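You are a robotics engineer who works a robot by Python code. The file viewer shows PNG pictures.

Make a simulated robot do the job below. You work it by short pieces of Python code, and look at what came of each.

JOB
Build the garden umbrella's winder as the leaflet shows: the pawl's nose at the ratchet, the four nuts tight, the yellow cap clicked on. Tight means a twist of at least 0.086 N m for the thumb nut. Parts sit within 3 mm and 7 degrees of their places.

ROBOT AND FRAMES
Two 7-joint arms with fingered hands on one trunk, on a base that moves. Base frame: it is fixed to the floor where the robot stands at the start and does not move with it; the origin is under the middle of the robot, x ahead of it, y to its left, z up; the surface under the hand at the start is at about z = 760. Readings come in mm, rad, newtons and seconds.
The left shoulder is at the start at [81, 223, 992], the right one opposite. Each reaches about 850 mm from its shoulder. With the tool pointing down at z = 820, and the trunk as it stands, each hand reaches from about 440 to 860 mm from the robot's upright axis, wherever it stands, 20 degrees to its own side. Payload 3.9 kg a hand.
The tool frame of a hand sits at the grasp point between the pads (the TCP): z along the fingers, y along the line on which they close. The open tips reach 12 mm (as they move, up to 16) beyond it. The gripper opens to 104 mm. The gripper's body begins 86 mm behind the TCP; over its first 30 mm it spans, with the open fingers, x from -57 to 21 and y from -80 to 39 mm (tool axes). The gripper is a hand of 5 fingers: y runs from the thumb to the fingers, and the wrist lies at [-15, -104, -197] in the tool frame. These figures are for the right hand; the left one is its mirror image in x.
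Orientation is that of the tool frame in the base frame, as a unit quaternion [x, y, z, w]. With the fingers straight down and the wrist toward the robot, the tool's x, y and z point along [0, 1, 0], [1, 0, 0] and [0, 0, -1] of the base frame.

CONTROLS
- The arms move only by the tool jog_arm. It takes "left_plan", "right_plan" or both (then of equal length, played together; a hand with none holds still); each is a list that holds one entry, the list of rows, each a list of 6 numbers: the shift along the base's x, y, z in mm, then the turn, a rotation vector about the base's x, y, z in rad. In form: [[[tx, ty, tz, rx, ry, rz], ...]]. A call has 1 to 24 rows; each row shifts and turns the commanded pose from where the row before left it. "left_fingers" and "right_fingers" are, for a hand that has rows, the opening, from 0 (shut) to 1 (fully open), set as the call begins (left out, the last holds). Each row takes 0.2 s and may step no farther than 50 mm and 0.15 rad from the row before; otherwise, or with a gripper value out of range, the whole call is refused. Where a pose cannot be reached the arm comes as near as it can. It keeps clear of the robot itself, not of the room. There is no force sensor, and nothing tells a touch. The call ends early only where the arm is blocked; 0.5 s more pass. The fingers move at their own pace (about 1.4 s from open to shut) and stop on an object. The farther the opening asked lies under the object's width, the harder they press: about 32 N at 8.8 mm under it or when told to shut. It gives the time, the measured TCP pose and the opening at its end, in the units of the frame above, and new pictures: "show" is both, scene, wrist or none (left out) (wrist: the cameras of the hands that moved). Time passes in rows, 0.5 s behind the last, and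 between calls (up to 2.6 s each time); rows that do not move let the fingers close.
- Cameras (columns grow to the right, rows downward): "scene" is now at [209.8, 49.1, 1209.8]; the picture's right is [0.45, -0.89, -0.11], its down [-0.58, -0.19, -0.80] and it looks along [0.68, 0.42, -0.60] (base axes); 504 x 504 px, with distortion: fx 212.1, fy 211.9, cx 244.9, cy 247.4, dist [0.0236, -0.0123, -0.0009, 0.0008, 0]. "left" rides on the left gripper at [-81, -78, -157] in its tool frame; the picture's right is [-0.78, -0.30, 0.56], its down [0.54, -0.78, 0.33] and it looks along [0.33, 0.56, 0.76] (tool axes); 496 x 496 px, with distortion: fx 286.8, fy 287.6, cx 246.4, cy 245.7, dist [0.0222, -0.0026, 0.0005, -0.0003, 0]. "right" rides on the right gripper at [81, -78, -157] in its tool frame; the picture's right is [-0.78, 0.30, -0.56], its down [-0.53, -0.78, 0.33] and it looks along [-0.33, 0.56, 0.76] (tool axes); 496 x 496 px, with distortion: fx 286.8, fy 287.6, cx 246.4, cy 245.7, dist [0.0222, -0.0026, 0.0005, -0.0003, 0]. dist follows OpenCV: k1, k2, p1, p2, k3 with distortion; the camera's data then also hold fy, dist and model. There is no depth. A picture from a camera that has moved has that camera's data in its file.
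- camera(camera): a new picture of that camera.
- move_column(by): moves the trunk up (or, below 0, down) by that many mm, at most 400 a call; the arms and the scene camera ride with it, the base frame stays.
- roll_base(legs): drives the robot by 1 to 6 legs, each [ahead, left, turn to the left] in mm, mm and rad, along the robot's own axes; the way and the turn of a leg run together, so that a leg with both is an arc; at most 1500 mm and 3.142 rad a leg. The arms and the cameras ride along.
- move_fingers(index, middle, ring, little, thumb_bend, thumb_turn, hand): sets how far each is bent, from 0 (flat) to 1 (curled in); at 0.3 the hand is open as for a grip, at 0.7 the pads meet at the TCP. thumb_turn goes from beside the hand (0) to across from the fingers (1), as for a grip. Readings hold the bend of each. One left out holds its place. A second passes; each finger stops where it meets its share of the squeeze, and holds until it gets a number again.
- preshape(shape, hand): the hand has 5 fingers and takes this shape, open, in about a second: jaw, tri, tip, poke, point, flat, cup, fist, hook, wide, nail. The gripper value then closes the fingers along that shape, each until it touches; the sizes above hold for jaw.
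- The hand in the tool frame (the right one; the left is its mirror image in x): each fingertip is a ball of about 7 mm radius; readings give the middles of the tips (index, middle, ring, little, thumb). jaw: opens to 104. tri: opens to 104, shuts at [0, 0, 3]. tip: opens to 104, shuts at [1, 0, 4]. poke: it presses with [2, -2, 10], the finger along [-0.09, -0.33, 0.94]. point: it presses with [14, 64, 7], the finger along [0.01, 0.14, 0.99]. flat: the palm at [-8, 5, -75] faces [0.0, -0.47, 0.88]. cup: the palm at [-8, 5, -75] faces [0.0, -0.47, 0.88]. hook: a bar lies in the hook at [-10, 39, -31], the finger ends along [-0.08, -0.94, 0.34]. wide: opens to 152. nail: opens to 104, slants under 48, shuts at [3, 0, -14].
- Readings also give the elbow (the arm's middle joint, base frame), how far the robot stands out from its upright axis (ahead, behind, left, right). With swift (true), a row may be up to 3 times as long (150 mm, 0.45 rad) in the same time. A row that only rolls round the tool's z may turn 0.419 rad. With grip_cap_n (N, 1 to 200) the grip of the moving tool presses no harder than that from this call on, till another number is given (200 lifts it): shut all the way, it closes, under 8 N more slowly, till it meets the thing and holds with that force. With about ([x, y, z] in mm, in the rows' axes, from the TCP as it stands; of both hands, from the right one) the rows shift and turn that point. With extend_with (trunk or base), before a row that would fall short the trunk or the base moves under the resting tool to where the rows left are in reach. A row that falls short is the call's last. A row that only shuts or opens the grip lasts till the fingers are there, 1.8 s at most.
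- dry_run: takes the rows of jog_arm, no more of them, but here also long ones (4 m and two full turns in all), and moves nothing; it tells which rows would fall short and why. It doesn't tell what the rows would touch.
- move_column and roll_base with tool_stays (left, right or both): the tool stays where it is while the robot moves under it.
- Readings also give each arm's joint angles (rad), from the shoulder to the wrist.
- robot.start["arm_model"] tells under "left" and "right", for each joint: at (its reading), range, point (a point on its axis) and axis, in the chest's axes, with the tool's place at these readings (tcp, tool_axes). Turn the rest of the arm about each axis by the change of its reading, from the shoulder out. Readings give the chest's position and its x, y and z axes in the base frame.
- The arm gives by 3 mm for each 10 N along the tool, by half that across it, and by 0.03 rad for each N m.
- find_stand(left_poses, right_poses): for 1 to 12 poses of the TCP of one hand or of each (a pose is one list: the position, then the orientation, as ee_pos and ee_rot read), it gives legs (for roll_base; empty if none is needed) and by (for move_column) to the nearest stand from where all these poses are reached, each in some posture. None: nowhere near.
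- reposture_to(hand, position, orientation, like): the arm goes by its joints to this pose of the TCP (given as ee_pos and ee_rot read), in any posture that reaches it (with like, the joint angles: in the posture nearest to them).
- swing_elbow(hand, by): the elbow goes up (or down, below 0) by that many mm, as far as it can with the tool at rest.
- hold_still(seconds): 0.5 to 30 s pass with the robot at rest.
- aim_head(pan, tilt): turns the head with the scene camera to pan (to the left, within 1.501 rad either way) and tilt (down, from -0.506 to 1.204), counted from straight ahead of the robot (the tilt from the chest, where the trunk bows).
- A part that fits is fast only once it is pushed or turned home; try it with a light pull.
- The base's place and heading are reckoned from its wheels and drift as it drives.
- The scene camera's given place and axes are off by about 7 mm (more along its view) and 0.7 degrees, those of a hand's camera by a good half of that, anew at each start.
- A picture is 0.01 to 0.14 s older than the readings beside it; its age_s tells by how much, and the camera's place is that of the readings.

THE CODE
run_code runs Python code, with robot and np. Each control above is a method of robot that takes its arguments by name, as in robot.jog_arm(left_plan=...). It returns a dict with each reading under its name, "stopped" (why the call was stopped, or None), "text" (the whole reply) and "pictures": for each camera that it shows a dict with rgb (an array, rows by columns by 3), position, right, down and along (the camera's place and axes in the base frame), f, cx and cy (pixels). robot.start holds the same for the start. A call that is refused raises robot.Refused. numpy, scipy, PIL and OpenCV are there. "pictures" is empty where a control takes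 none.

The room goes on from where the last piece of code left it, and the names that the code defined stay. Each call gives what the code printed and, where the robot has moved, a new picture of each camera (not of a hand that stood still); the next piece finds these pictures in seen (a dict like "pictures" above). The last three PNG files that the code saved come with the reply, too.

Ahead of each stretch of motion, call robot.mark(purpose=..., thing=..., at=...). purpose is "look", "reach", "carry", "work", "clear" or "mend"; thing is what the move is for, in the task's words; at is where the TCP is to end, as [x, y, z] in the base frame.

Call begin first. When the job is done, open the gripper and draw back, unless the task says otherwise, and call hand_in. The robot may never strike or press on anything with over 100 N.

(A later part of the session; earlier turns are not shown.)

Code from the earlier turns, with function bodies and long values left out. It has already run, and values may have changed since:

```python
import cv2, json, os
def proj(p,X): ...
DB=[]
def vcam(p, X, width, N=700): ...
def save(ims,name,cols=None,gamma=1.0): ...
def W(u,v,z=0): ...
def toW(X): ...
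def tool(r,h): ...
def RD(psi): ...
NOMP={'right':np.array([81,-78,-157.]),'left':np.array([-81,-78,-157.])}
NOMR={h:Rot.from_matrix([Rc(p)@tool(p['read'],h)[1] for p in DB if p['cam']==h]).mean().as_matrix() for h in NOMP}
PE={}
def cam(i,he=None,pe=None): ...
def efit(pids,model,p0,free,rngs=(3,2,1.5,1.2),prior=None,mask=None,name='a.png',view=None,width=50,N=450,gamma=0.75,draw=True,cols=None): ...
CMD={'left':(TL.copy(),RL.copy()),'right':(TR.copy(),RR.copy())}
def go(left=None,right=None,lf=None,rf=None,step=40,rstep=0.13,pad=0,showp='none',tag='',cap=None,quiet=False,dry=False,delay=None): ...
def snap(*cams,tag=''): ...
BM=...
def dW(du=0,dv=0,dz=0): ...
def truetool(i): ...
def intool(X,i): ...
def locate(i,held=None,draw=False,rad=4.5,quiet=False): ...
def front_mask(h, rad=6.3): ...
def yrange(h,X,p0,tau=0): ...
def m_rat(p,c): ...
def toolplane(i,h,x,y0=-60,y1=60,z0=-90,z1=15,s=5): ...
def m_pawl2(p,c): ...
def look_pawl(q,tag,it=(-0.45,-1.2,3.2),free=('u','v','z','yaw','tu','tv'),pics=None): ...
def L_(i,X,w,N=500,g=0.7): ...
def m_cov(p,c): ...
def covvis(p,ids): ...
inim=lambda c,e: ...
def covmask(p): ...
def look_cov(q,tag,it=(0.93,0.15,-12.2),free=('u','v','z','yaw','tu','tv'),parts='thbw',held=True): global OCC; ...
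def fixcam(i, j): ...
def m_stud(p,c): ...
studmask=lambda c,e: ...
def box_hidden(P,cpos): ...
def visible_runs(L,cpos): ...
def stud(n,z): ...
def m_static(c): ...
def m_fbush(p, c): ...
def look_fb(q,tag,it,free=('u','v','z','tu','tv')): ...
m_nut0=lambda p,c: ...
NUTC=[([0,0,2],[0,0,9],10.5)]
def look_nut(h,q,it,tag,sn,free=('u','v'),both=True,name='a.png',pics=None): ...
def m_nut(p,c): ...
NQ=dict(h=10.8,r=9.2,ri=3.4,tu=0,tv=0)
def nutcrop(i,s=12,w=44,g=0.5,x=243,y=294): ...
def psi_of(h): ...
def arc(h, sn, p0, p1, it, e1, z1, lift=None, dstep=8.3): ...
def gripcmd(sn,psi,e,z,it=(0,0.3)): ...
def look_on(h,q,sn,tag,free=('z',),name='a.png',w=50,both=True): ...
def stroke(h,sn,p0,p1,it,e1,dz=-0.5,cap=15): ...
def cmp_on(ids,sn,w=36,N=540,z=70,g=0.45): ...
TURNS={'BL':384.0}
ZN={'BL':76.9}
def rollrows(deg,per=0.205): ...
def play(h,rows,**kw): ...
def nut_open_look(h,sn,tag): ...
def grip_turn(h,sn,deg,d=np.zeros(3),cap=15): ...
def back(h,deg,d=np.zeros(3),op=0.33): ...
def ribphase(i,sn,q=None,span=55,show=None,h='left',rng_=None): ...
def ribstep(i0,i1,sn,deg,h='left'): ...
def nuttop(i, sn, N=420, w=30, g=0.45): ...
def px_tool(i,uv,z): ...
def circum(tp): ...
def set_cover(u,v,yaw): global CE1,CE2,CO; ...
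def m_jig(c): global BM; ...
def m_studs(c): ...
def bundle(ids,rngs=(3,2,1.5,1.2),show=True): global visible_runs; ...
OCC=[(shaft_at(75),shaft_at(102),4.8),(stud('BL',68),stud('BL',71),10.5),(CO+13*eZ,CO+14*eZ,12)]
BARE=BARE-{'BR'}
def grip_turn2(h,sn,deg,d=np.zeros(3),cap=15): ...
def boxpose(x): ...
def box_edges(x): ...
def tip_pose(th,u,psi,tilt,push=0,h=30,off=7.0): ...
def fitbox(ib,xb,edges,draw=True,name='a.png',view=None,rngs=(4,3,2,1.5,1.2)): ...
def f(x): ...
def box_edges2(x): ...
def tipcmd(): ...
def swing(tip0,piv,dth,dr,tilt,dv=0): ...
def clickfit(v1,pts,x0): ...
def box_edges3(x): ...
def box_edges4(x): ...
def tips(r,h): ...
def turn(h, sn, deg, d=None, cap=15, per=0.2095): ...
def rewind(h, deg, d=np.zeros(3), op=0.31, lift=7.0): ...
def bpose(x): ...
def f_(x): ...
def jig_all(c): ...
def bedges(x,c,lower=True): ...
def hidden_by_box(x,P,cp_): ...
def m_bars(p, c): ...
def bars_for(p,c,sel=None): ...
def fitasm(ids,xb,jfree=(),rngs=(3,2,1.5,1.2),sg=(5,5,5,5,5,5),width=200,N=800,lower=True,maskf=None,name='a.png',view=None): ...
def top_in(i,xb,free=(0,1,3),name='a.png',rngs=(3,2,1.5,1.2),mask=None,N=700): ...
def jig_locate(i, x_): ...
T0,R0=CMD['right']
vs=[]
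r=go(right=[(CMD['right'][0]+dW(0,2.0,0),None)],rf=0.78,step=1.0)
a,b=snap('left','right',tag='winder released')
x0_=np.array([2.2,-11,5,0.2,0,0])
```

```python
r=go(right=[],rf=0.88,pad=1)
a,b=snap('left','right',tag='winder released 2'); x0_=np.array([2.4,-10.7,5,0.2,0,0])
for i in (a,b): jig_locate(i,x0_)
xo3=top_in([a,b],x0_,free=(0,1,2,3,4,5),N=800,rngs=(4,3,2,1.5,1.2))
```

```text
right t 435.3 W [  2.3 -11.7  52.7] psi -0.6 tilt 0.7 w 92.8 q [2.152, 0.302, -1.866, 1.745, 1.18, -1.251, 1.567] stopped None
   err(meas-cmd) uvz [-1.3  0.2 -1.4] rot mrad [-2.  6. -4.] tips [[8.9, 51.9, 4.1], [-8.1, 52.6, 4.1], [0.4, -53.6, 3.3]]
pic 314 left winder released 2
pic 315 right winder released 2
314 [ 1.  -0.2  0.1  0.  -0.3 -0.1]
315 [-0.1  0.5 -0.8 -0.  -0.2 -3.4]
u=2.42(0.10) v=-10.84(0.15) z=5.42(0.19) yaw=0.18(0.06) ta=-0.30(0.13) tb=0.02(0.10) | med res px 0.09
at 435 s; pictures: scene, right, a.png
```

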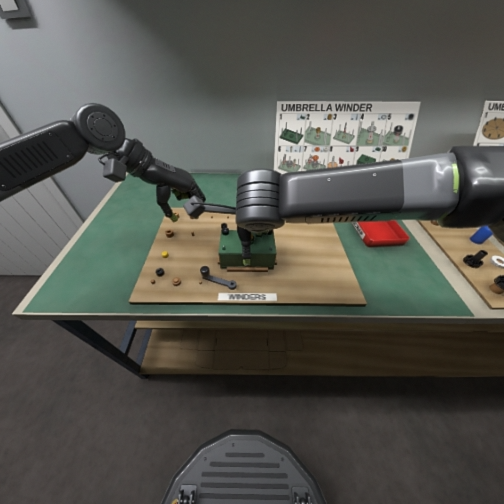

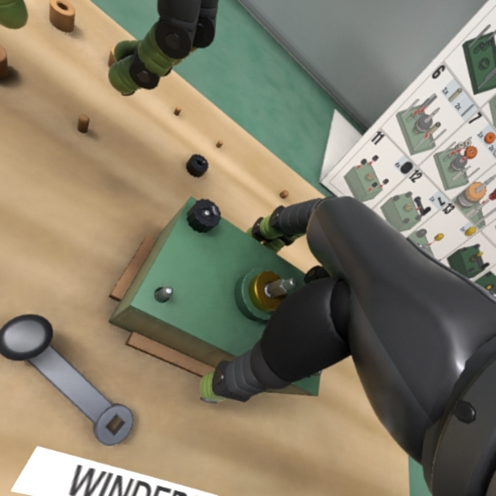

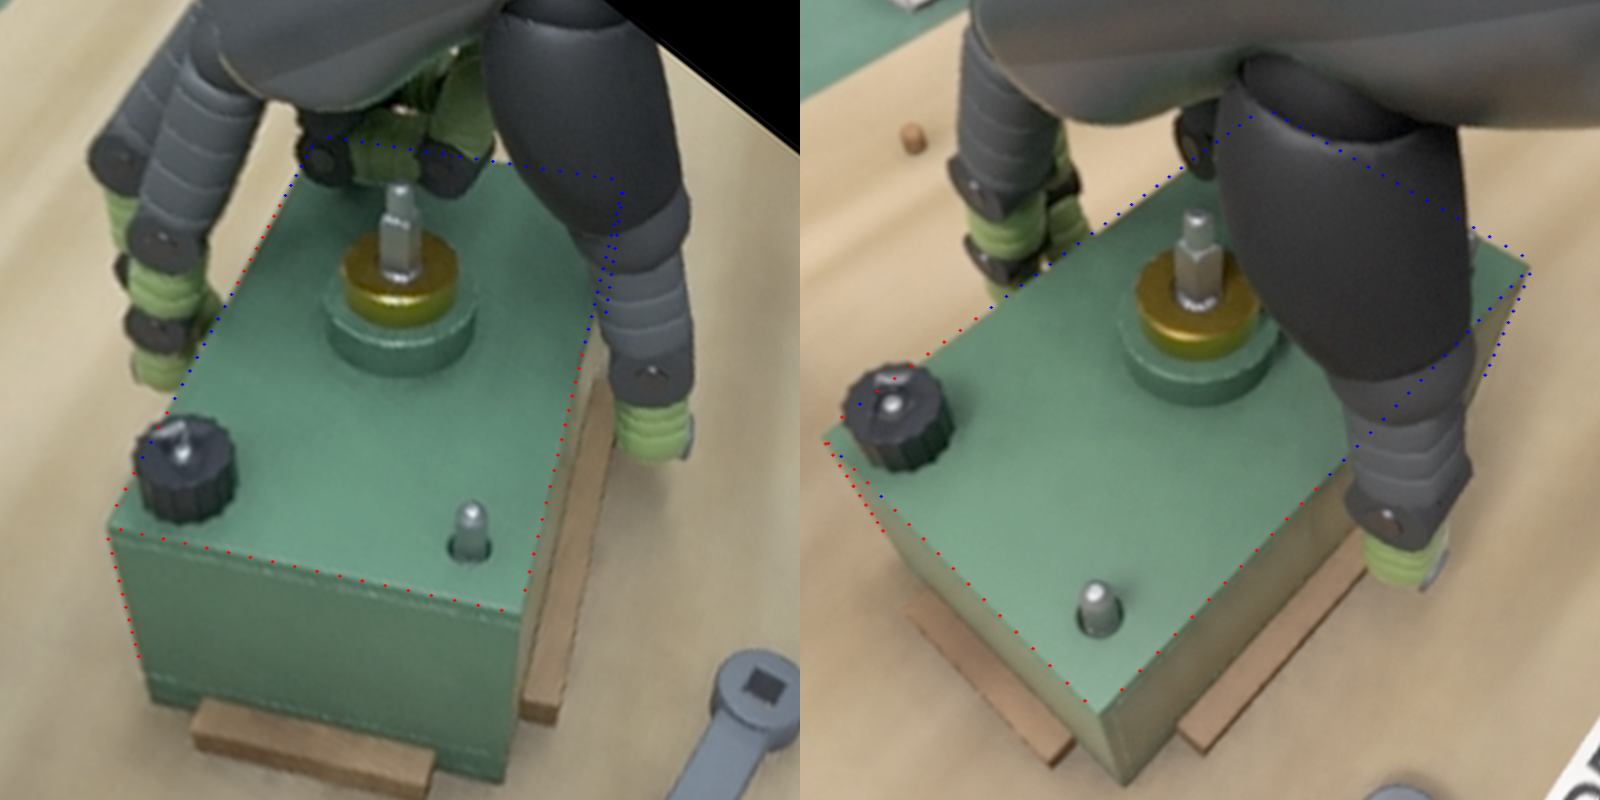

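```python
set_cover(2.45,-10.6,0.2); BM.update(u=2.45,v=-10.4,yaw=0.2); BARE.discard('BR')
OCC[:]=[(W(2.4,-10.5,75),W(2.4,-10.5,102),4.8),(stud('BL',68),stud('BL',71),10.5),(stud('BR',70),stud('BR',74),10.5),(W(2.4,-10.5,76.9),W(2.4,-10.5,77.9),12)]
T0,R0=CMD['right']; S=toW(stud('BR',0))
P1=[(T0+dW(0,0,30),None),(W(22,-2,104),RD(-20))]
P2=[(W(S[0]-6,S[1]-3,104),RD(-65)),(W(S[0]-0.5,S[1]-0.5,90),RD(-115))]
PLo=[(W(-168,50,97),RD(-68))]
robot.mark(purpose='mend',thing='the second thumb nut',at=[float(x) for x in P2[-1][0]])
r=go(right=P1,left=PLo,step={'right':[10,12],'left':6},rstep=0.149,quiet=True)
r=go(right=P2,rf=0.31,step=12,rstep=0.149)
a,b=snap('left','right',tag='over BR again')
locate(a); locate(b); bundle([a,b])
```

```text
right t 440.8 W [53.5 15.8 89.8] psi -115.0 tilt 0.2 w 30.5 q [2.161, -0.255, -2.316, 0.59, 2.133, -2.014, 2.611] stopped None
   err(meas-cmd) uvz [-2.3 -0.5 -0.2] rot mrad [-2.  2. -1.] tips [[9.0, 23.3, 4.4], [-8.4, 23.8, 3.6], [0.0, -24.3, 2.5]]
pic 316 left over BR again
pic 317 right over BR again
locate 316 left [ 1.4 -0.8  0.4  0.1 -0.3 -4.1] n 206 score 0.68 med px 0.14
locate 317 right [ 1.1 -1.2 -0.9 -1.1  0.7 -1.9] n 109 score 0.68 med px 0.11
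cover [  2.   -10.33   0.55] base [  2.29 -10.28   0.46] was [  2.45 -10.6    0.2    2.45 -10.4    0.2 ]
316 [ 0.9 -0.4  0.1 -1.  -1.3  0. ]
317 [ 1.2 -0.8 -1.5  1.2  4.9  0.7]
at 441 s; pictures: scene, right, left, b.png
```

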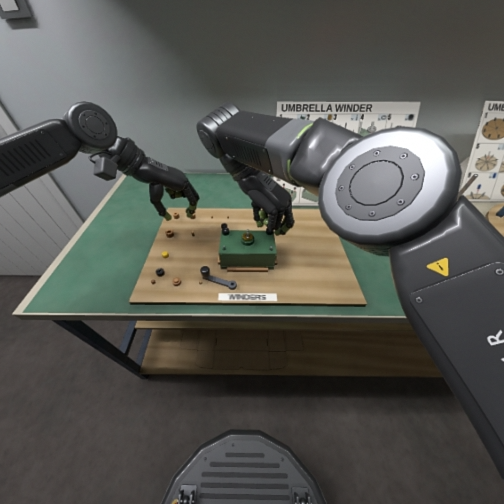

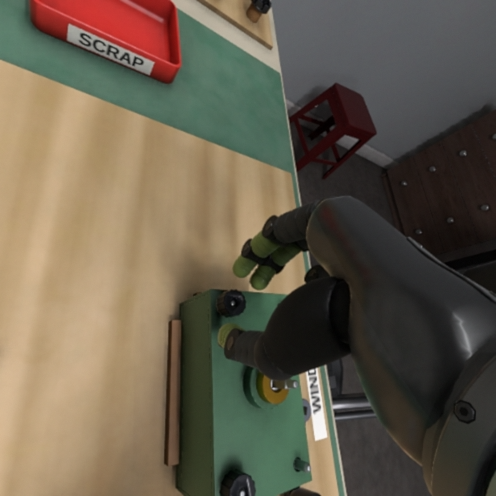

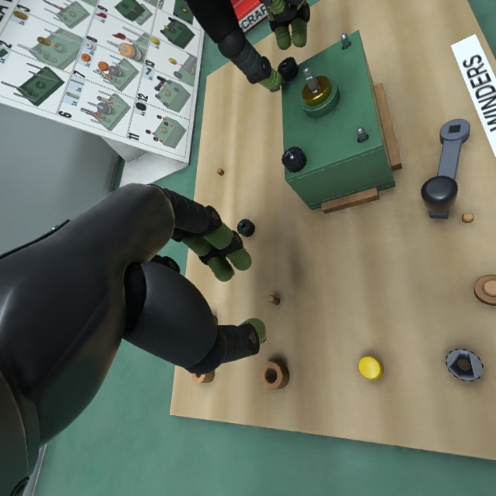

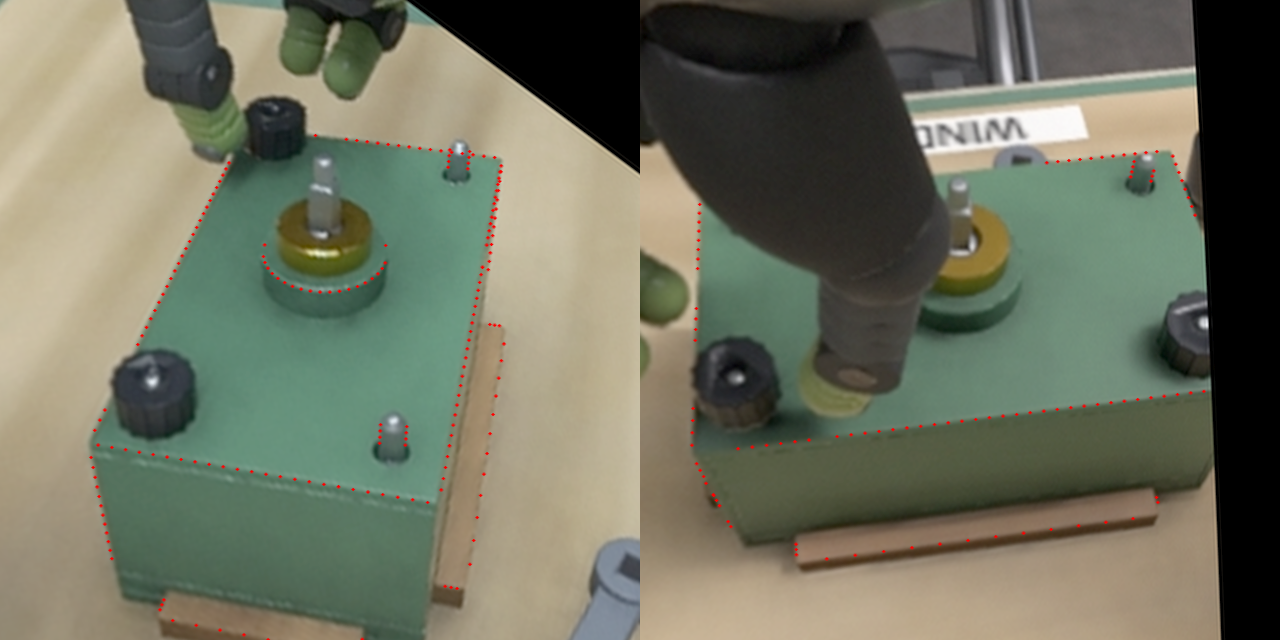

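```python
S=toW(stud('BR',0))
q,vs=efit([a,b],m_nut,dict(NQ,u=S[0],v=S[1],z=77.9),['u','v','z'],mask=front_mask('right'),rngs=(2.5,1.5,1.2),width=40,N=500,name=None,gamma=0.5)
X=W(q['u'],q['v'],q['z']); T,R=truetool(b); print(S,intool(X,b),toW(T),toW(CMD['right'][0])); ZN['BR']=q['z']; TURNS['BR']=80
d=X-T; d[2]=0; assert np.linalg.norm(d)<3.5
Tg=CMD['right'][0]+d*0.85; Tg[2]=W(0,0,79.3)[2]
robot.mark(purpose='mend',thing='the second thumb nut',at=[float(x) for x in Tg])
r=go(right=[(Tg,None)],step=4,quiet=True)
r=turn('right','BR',-243)
a1,b1=snap('left','right',tag='BR undo 3'); PE[a1]=PE[a].copy(); locate(a1); locate(b1,('right',NUTC)); print(toW(truetool(b1)[0]),toW(CMD['right'][0]))
save([cv2.resize(v_['rgb'],(480,480)) for v_ in vs]+cmp_on([a1,b1],'BR',N=480),'a.png')
```

```text
u=55.89(0.06) v=17.00(0.06) z=77.89(0.07) | med res px 0.20
[56.07118326 17.15275092  0.        ] [ 0.76216925  1.14035684 10.41610825] [54.53623937 16.86987155 88.31296279] [55.85542343 16.28833068 90.        ]
right t 447.7 psi 128.0 err [-1.8 -1.5  0. ] rot [8. 8. 4.] tips [[9.4, 10.6, 4.0], [-9.9, 9.0, 3.3], [-0.3, -13.4, 2.7]] None
  circum [ 0.5  0.7 13.3] turns -161
pic 318 left BR undo 3
pic 319 right BR undo 3
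locate 318 left [ 1.9 -0.4 -2.3 -4.6  5.3  3.9] n 201 score 0.54 med px 0.26
locate 319 right [ 1.2 -0.6 -1.  -0.4  2.  -3.8] n 110 score 0.44 med px 0.23
[55.93840694 16.002392   78.30703581] [57.00326861 16.40240464 79.3       ]
at 448 s; pictures: scene, right, a.png
```

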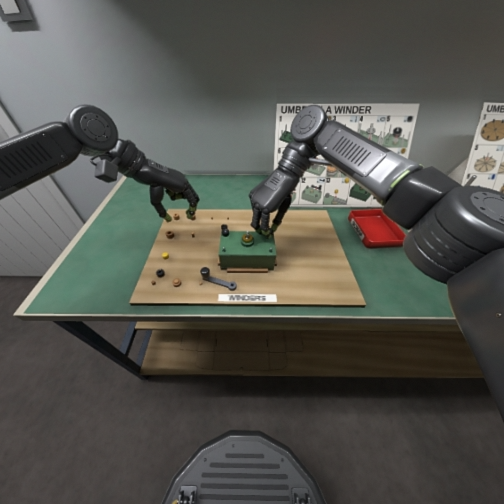

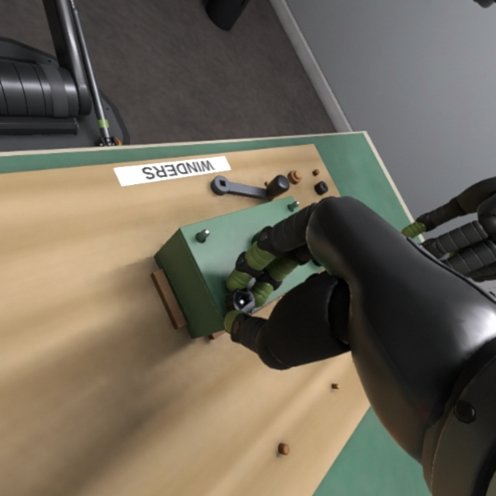

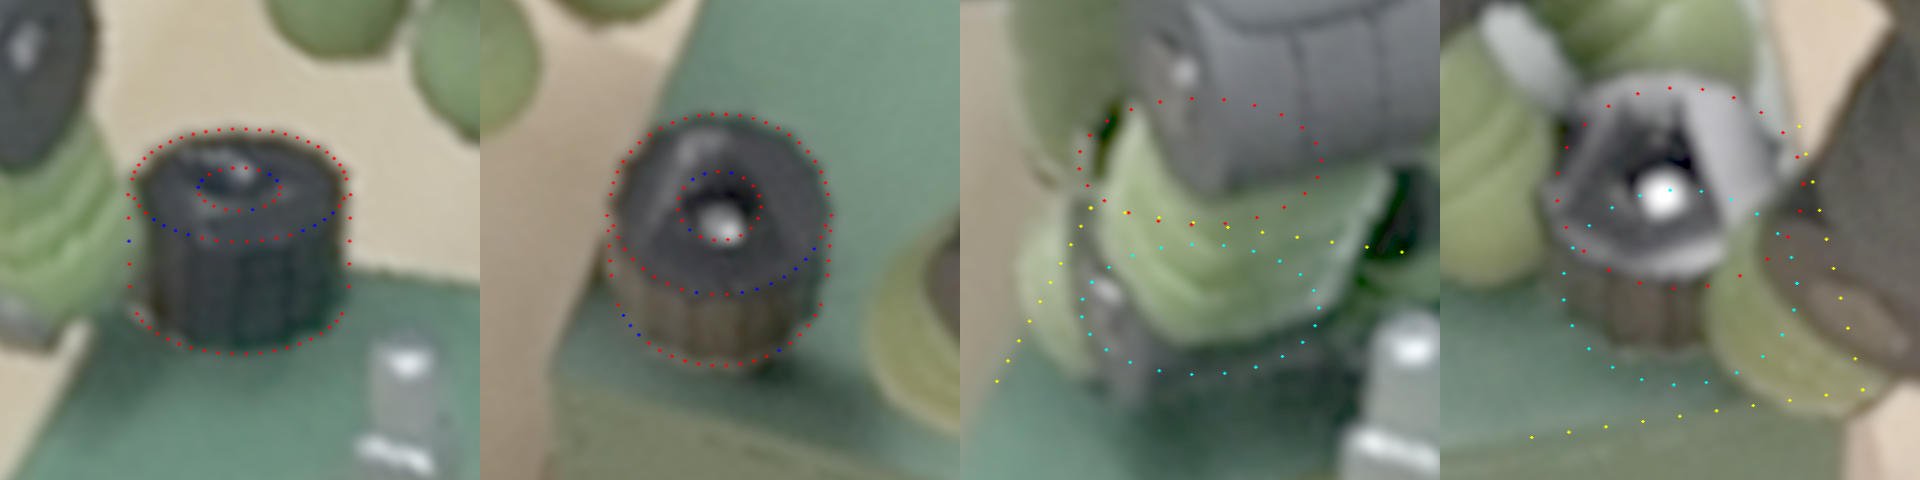

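```python
r=play('right',[[0,0,1.5,0,0,0]]*4)
a2,b2=snap('left','right',tag='BR lift test 2')
def crop(i,x0,y0,x1,y1,s=4,g=0.7):
    return (255*(cv2.resize(DB[i]['rgb'][y0:y1,x0:x1],None,fx=s,fy=s,interpolation=cv2.INTER_CUBIC)/255.)**g).astype(np.uint8)
A1,A2=crop(a1,260,20,410,220,3),crop(a2,260,20,410,220,3); B1,B2=crop(b1,140,180,290,380,3),crop(b2,140,180,290,380,3)
mix=lambda p,q: np.dstack([p.mean(2),q.mean(2),q.mean(2)]).astype(np.uint8)
save([A1,A2,mix(A1,A2),B1,B2,mix(B1,B2)],'a.png',3)
```

```text
right t 449.0 psi 128.0 err [-1.9 -0.8 -1.8] rot [-0. -4.  2.] tips [[9.4, 10.6, 4.0], [-9.2, 10.2, 3.6], [-0.3, -13.4, 2.7]] None
pic 320 left BR lift test 2
pic 321 right BR lift test 2
at 449 s; pictures: scene, right, a.png
```

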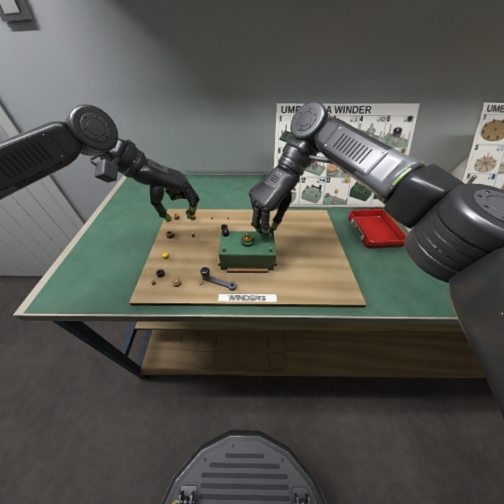

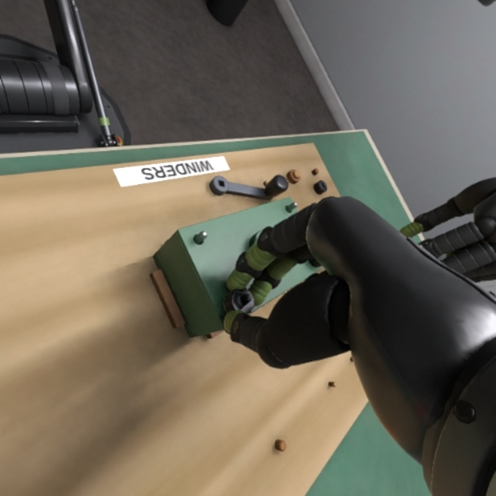

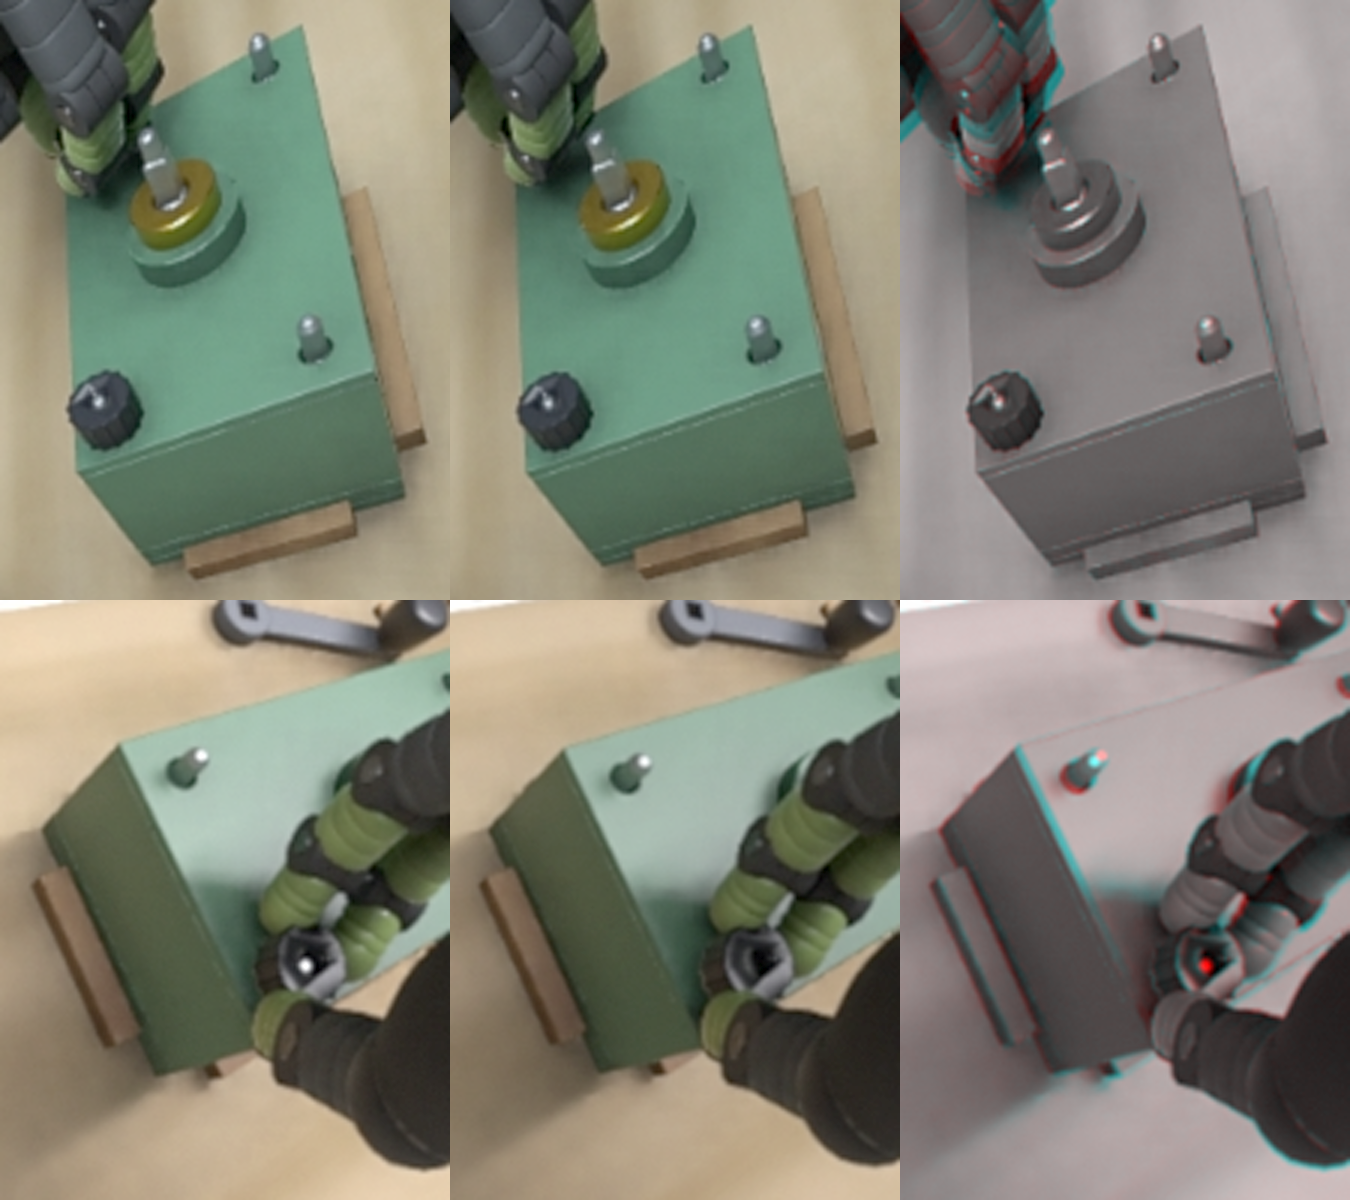

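```python
r=play('right',[[0,0,2.0,0,0,0]]*3)
a3,b3=snap('left','right',tag='BR lift test 3')
A3,B3=crop(a3,260,20,410,220,3),crop(b3,140,180,290,380,3)
save([A3,mix(A1,A3),B3,mix(B1,B3)],'a.png',4)
```

```text
right t 450.0 psi 128.0 err [ 0.1 -1.   0.2] rot [-1. -3.  2.] tips [[8.3, 11.3, 4.2], [-7.7, 8.0, 2.7], [0.3, -10.9, 2.0]] None
pic 322 left BR lift test 3
pic 323 right BR lift test 3
at 450 s; pictures: scene, right, a.png
```

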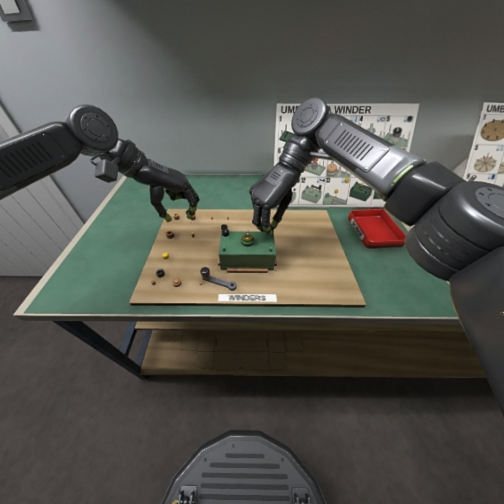

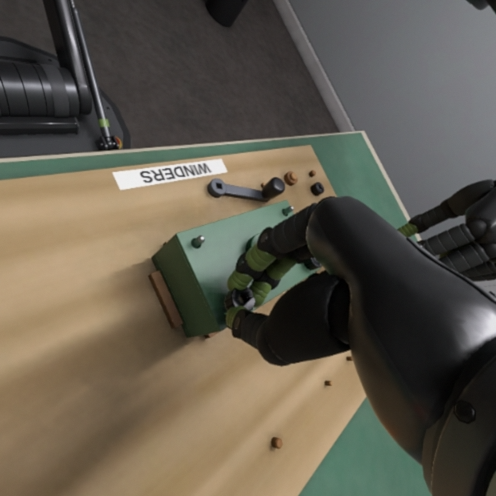

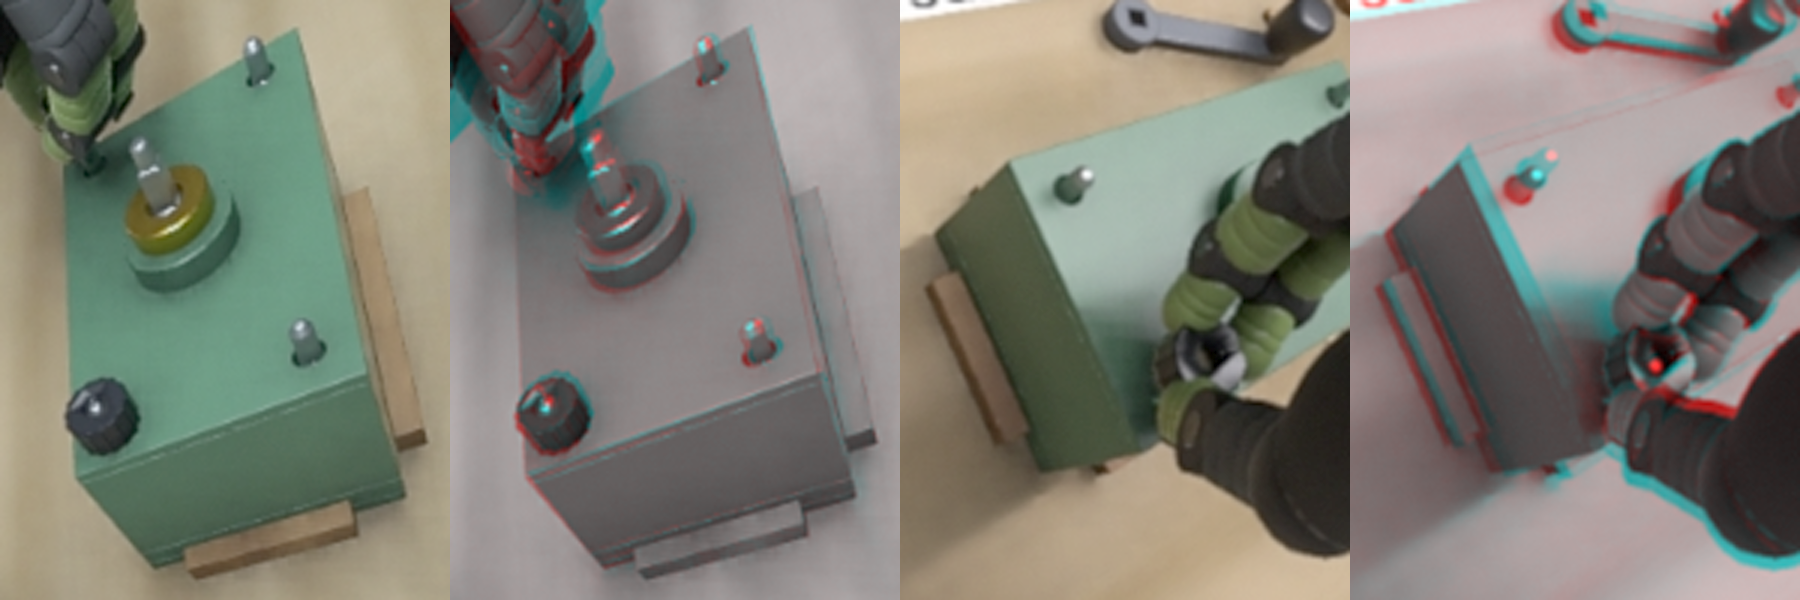

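```python
A0=crop(316,260,20,410,220,3)
row1=[mix(A0,A1),mix(A0,A2),mix(A0,A3)]
z1=[crop(i,268,40,318,90,12,0.5) for i in (a1,a2,a3)]
save(row1,'a.png'); save(z1+[cv2.resize(nutcrop(i,x=240,y=300),(600,600)) for i in (b1,b2,b3)],'b.png',3)
```

```text
at 450 s; pictures: a.png, b.png
```

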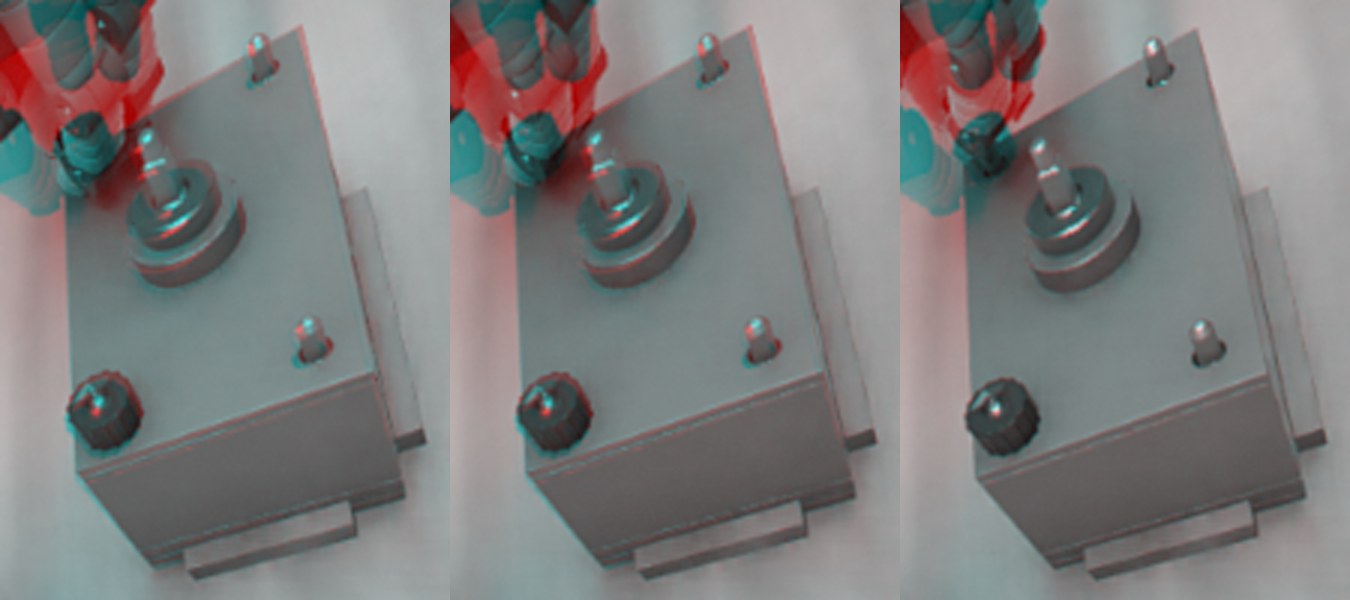

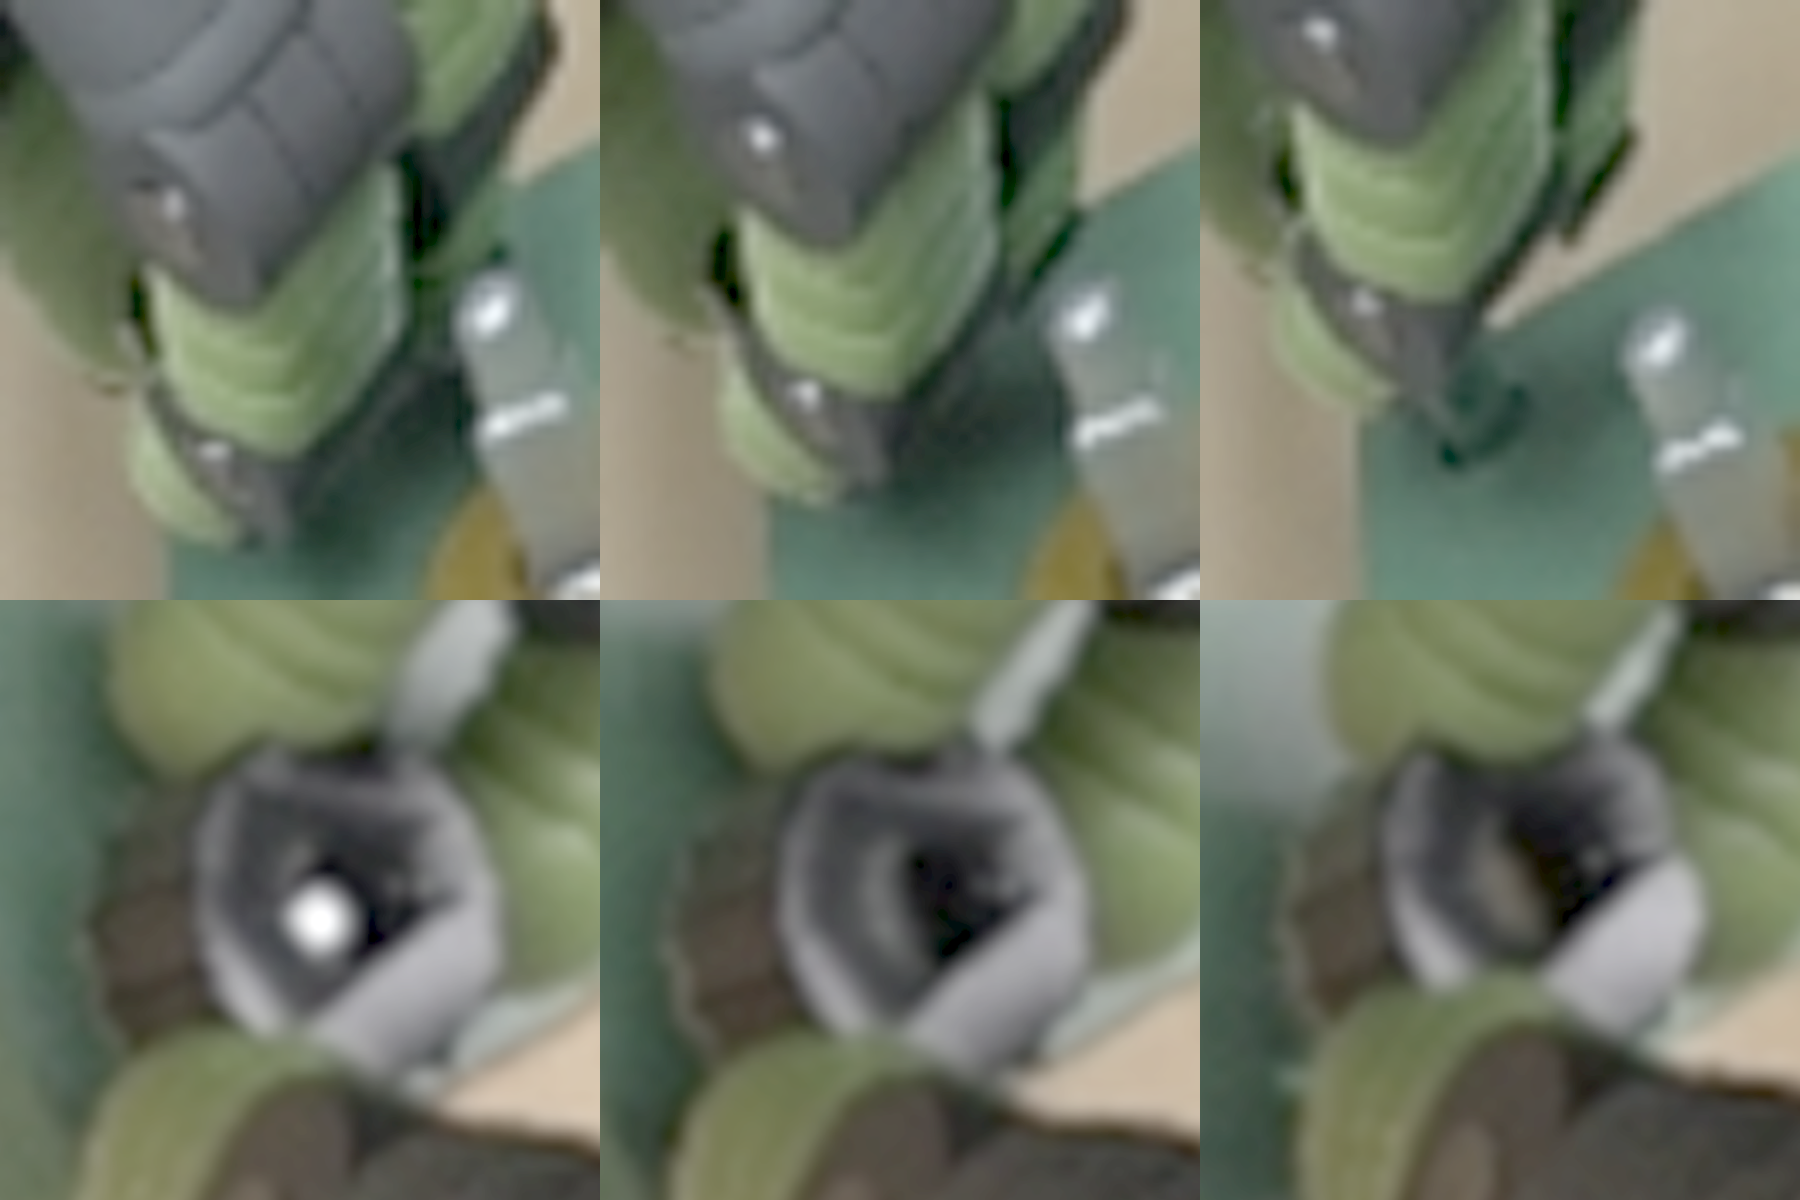

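```python
def vis_px(h,T,R,X):
    c=dict(DB[b3 if h=='right' else a3]); M=NOMR[h]@R.T; c.update(position=T+R@NOMP[h],right=M[0],down=M[1],along=M[2]); return proj(c,np.atleast_2d(X)).round(0),toW(c['position']).round(0)
for p_,ps in (((170,45,16),78),((170,55,16),90),((170,70,16),95),((160,80,16),100)):
    print(p_,ps,*vis_px('right',W(*p_),RD(ps),np.array([W(21,3,55),W(38,-10,55),W(2,-10,140),W(56,-37,75)])),yrange('right',W(*p_),ps))
```

```text
(170, 45, 16) 78 [[253.  78.]
 [235.  81.]
 [332. -92.]
 [209.  43.]] [229. -50. 173.] [-132, 135]
(170, 55, 16) 90 [[277.  90.]
 [259.  88.]
 [364. -56.]
 [236.  45.]] [248. -26. 173.] [-126, 126]
(170, 70, 16) 95 [[277.  85.]
 [258.  81.]
 [364. -59.]
 [235.  34.]] [255.  -4. 173.] [-118, 113]
(160, 80, 16) 100 [[278.  89.]
 [257.  83.]
 [368. -52.]
 [234.  33.]] [251.  14. 173.] [-110, 109]
at 450 s; pictures: none, as the robot has not moved
```

```python
T0,R0=CMD['right']; S=toW(stud('BL',0))
PR=[(T0+dW(1,0,8),None),(W(110,30,100),RD(108)),(W(162,43,60),RD(82)),(W(170,45,28),RD(76)),(W(170,45,20),RD(76))]
PL=[(W(-125,35,100),RD(-85)),(W(S[0]-6,S[1]+1,97),RD(-122)),(W(S[0],S[1]-1.5,87),RD(-138))]
robot.mark(purpose='mend',thing='the second thumb nut',at=[float(x) for x in PR[-1][0]])
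r=go(left=PL,right=PR,step={'right':[4,18,20,14,4],'left':[15,15,6]},rstep=0.149,delay={'left':4})
a,b=snap('left','right',tag='over BL, to undo')
OCC[:]=[OCC[0],OCC[1],OCC[3]]; BARE.add('BR')
locate(a); locate(b,('right',NUTC)); bundle([a,b]); save([nutcrop(b3,x=240,y=300),nutcrop(b,x=240,y=300),nutcrop(a,w=44,y=303,x=250)],'a.png')
```

```text
left t 454.3 W [-54.6  14.1  85.6] psi -138.3 tilt 0.0 w 37.2 q [1.902, 0.105, -1.487, 0.588, 2.171, -1.874, -1.791] stopped None
   err(meas-cmd) uvz [-2.6 -0.7 -1.4] rot mrad [ 0.  0. -5.] tips [[-8.4, 23.3, 4.0], [8.7, 25.9, 3.6], [0.0, -25.1, 2.6]]
right t 454.3 W [167.3  42.5  19.8] psi 76.0 tilt 0.2 w 6.9 q [1.827, 0.681, -1.592, 1.243, 2.061, -1.11, -0.887] stopped None
   err(meas-cmd) uvz [-2.7 -2.5 -0.2] rot mrad [-4.  0.  0.] tips [[8.3, 11.3, 4.2], [-7.7, 8.0, 2.7], [0.3, -10.9, 2.0]]
pic 324 left over BL, to undo
pic 325 right over BL, to undo
locate 324 left [-0.8 -1.4 -0.5 -1.1  0.8  0.4] n 93 score 0.62 med px 0.19
locate 325 right [ 0.8 -1.6  0.3 -0.9  1.5  4.4] n 168 score 0.67 med px 0.12
cover [ 0.86 -9.92  0.25] base [  1.74 -10.43   0.27] was [  2.   -10.33   0.55   2.29 -10.28   0.46]
324 [-0.2  0.1 -0.7  0.3  8.9  0.5]
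325 [ 0.4 -0.7  0.4 -1.2  0.2 -0.3]
at 454 s; pictures: scene, right, left, b.png, a.png
```

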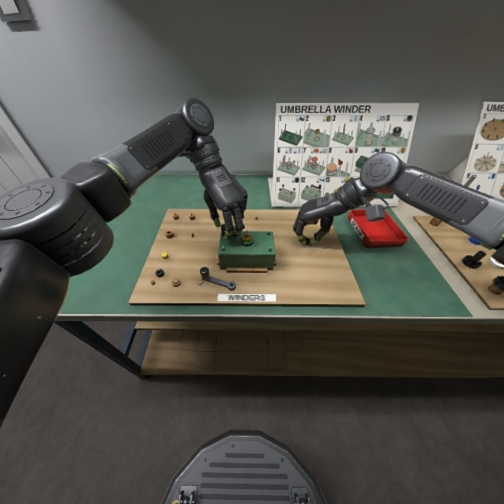

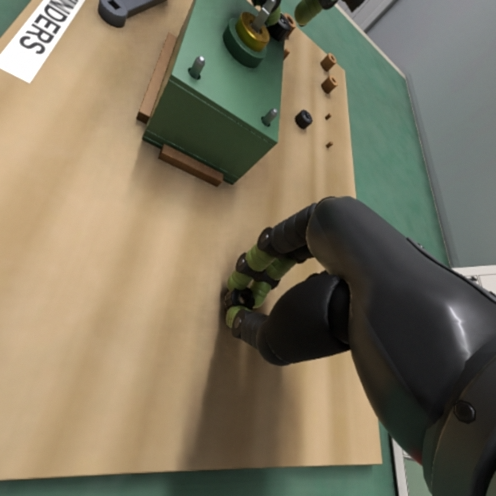

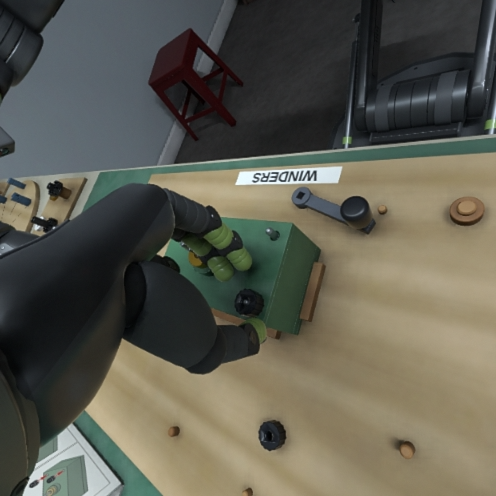

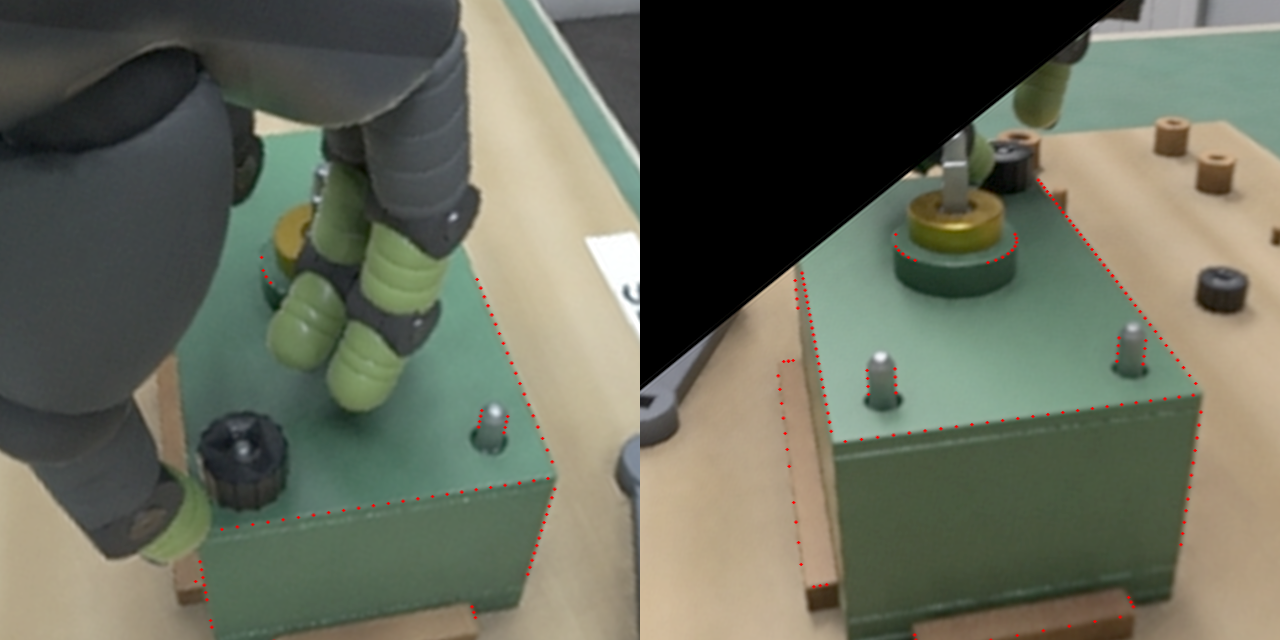

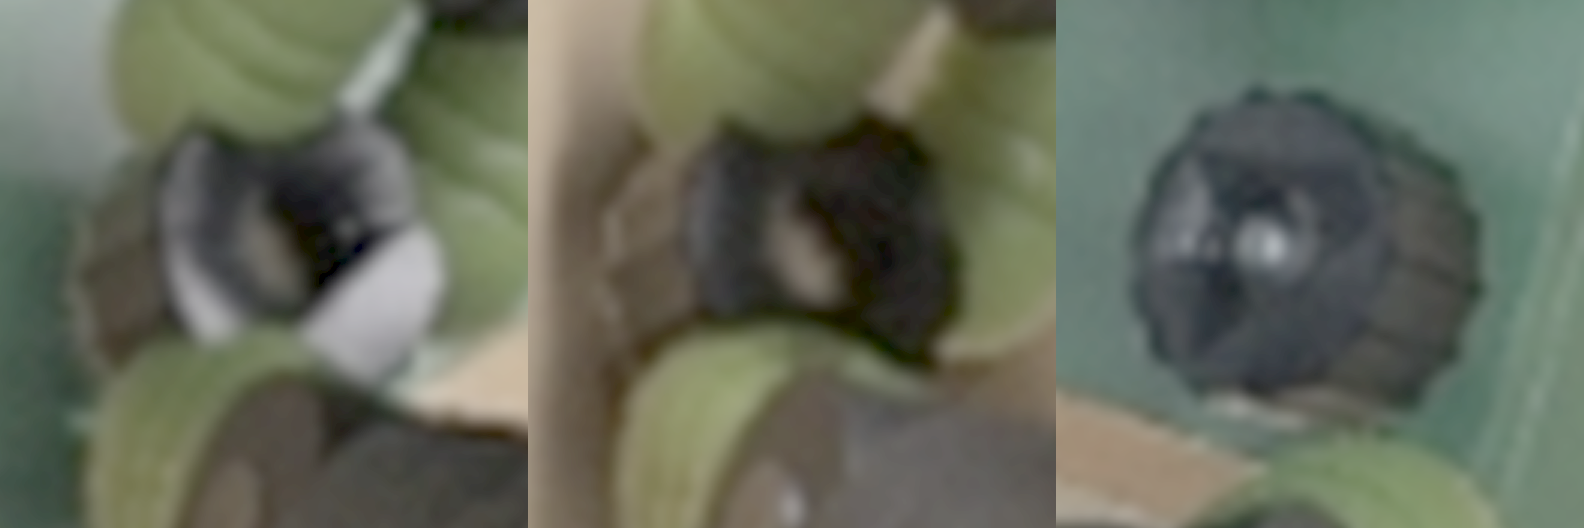

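```python
set_cover(1.7,-10.2,0.35); BM.update(u=2.0,v=-10.35,yaw=0.35); ZN['BL']=74.8
locate(a); S=toW(stud('BL',0))
q,vs=efit([a],m_nut,dict(NQ,u=S[0],v=S[1],z=74.8),['u','v'],mask=front_mask('left'),rngs=(2.5,1.5,1.2),draw=False)
X=W(q['u'],q['v'],74.8); T,R=truetool(a); print(S,intool(X,a),toW(T),toW(CMD['left'][0])); d=X-T; d[2]=0; assert np.linalg.norm(d)<4
Tg=CMD['left'][0]+d; Tg[2]=W(0,0,77.0)[2]
robot.mark(purpose='mend',thing='the first thumb nut',at=[float(x) for x in Tg])
r=go(left=[(Tg,None)],right=[(CMD['right'][0]+dW(0,0,-3.5),None)],step={'left':3.5,'right':1.2})
r=go(right=[],rf=0.31,pad=1,quiet=True)
i1,d,v=nut_open_look('left','BL','BL undo open'); b,=snap('right',tag='nut set down'); print(toW(truetool(i1)[0]))
save([v['rgb'],cv2.resize(nutcrop(b,x=240,y=300),(500,500))],'a.png')
```

```text
locate 324 left [-0.7 -1.1 -0.6 -1.1  0.7 -0.2] n 93 score 0.60 med px 0.22
u=-51.65(0.06) v=16.19(0.07) | med res px 0.18
[-52.16392507  16.31963106   0.        ] [ 3.42193543 -0.88850345 10.21280439] [-53.61841719  13.25908934  85.01338017] [-51.92531821  14.78345876  87.        ]
left t 455.4 W [-50.7  17.   76.6] psi -138.2 tilt 0.1 w 37.1 q [1.888, 0.08, -1.489, 0.541, 2.157, -1.874, -1.819] stopped None
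   err(meas-cmd) uvz [-0.8 -0.7 -0.4] rot mrad [ 1.  2. -3.] tips [[-8.4, 23.3, 4.0], [8.7, 25.9, 3.6], [0.0, -25.1, 2.6]]
right t 455.4 W [167.3  43.9  15. ] psi 76.0 tilt 0.2 w 6.9 q [1.82, 0.679, -1.59, 1.243, 2.058, -1.103, -0.89] stopped None
   err(meas-cmd) uvz [-2.7 -1.1 -1.5] rot mrad [-4.  0.  0.] tips [[8.3, 11.3, 4.2], [-7.7, 8.0, 2.7], [0.3, -10.9, 2.0]]
pic 326 left BL undo open
u=-51.67(0.07) v=15.98(0.07) | med res px 0.17
nut in tool [-1.1 -0.6  0.3] correction [-1.3 -0.2  0.6]
pic 327 right nut set down
[-50.45952949  16.31553926  75.07237306]
at 457 s; pictures: scene, right, left, a.png
```

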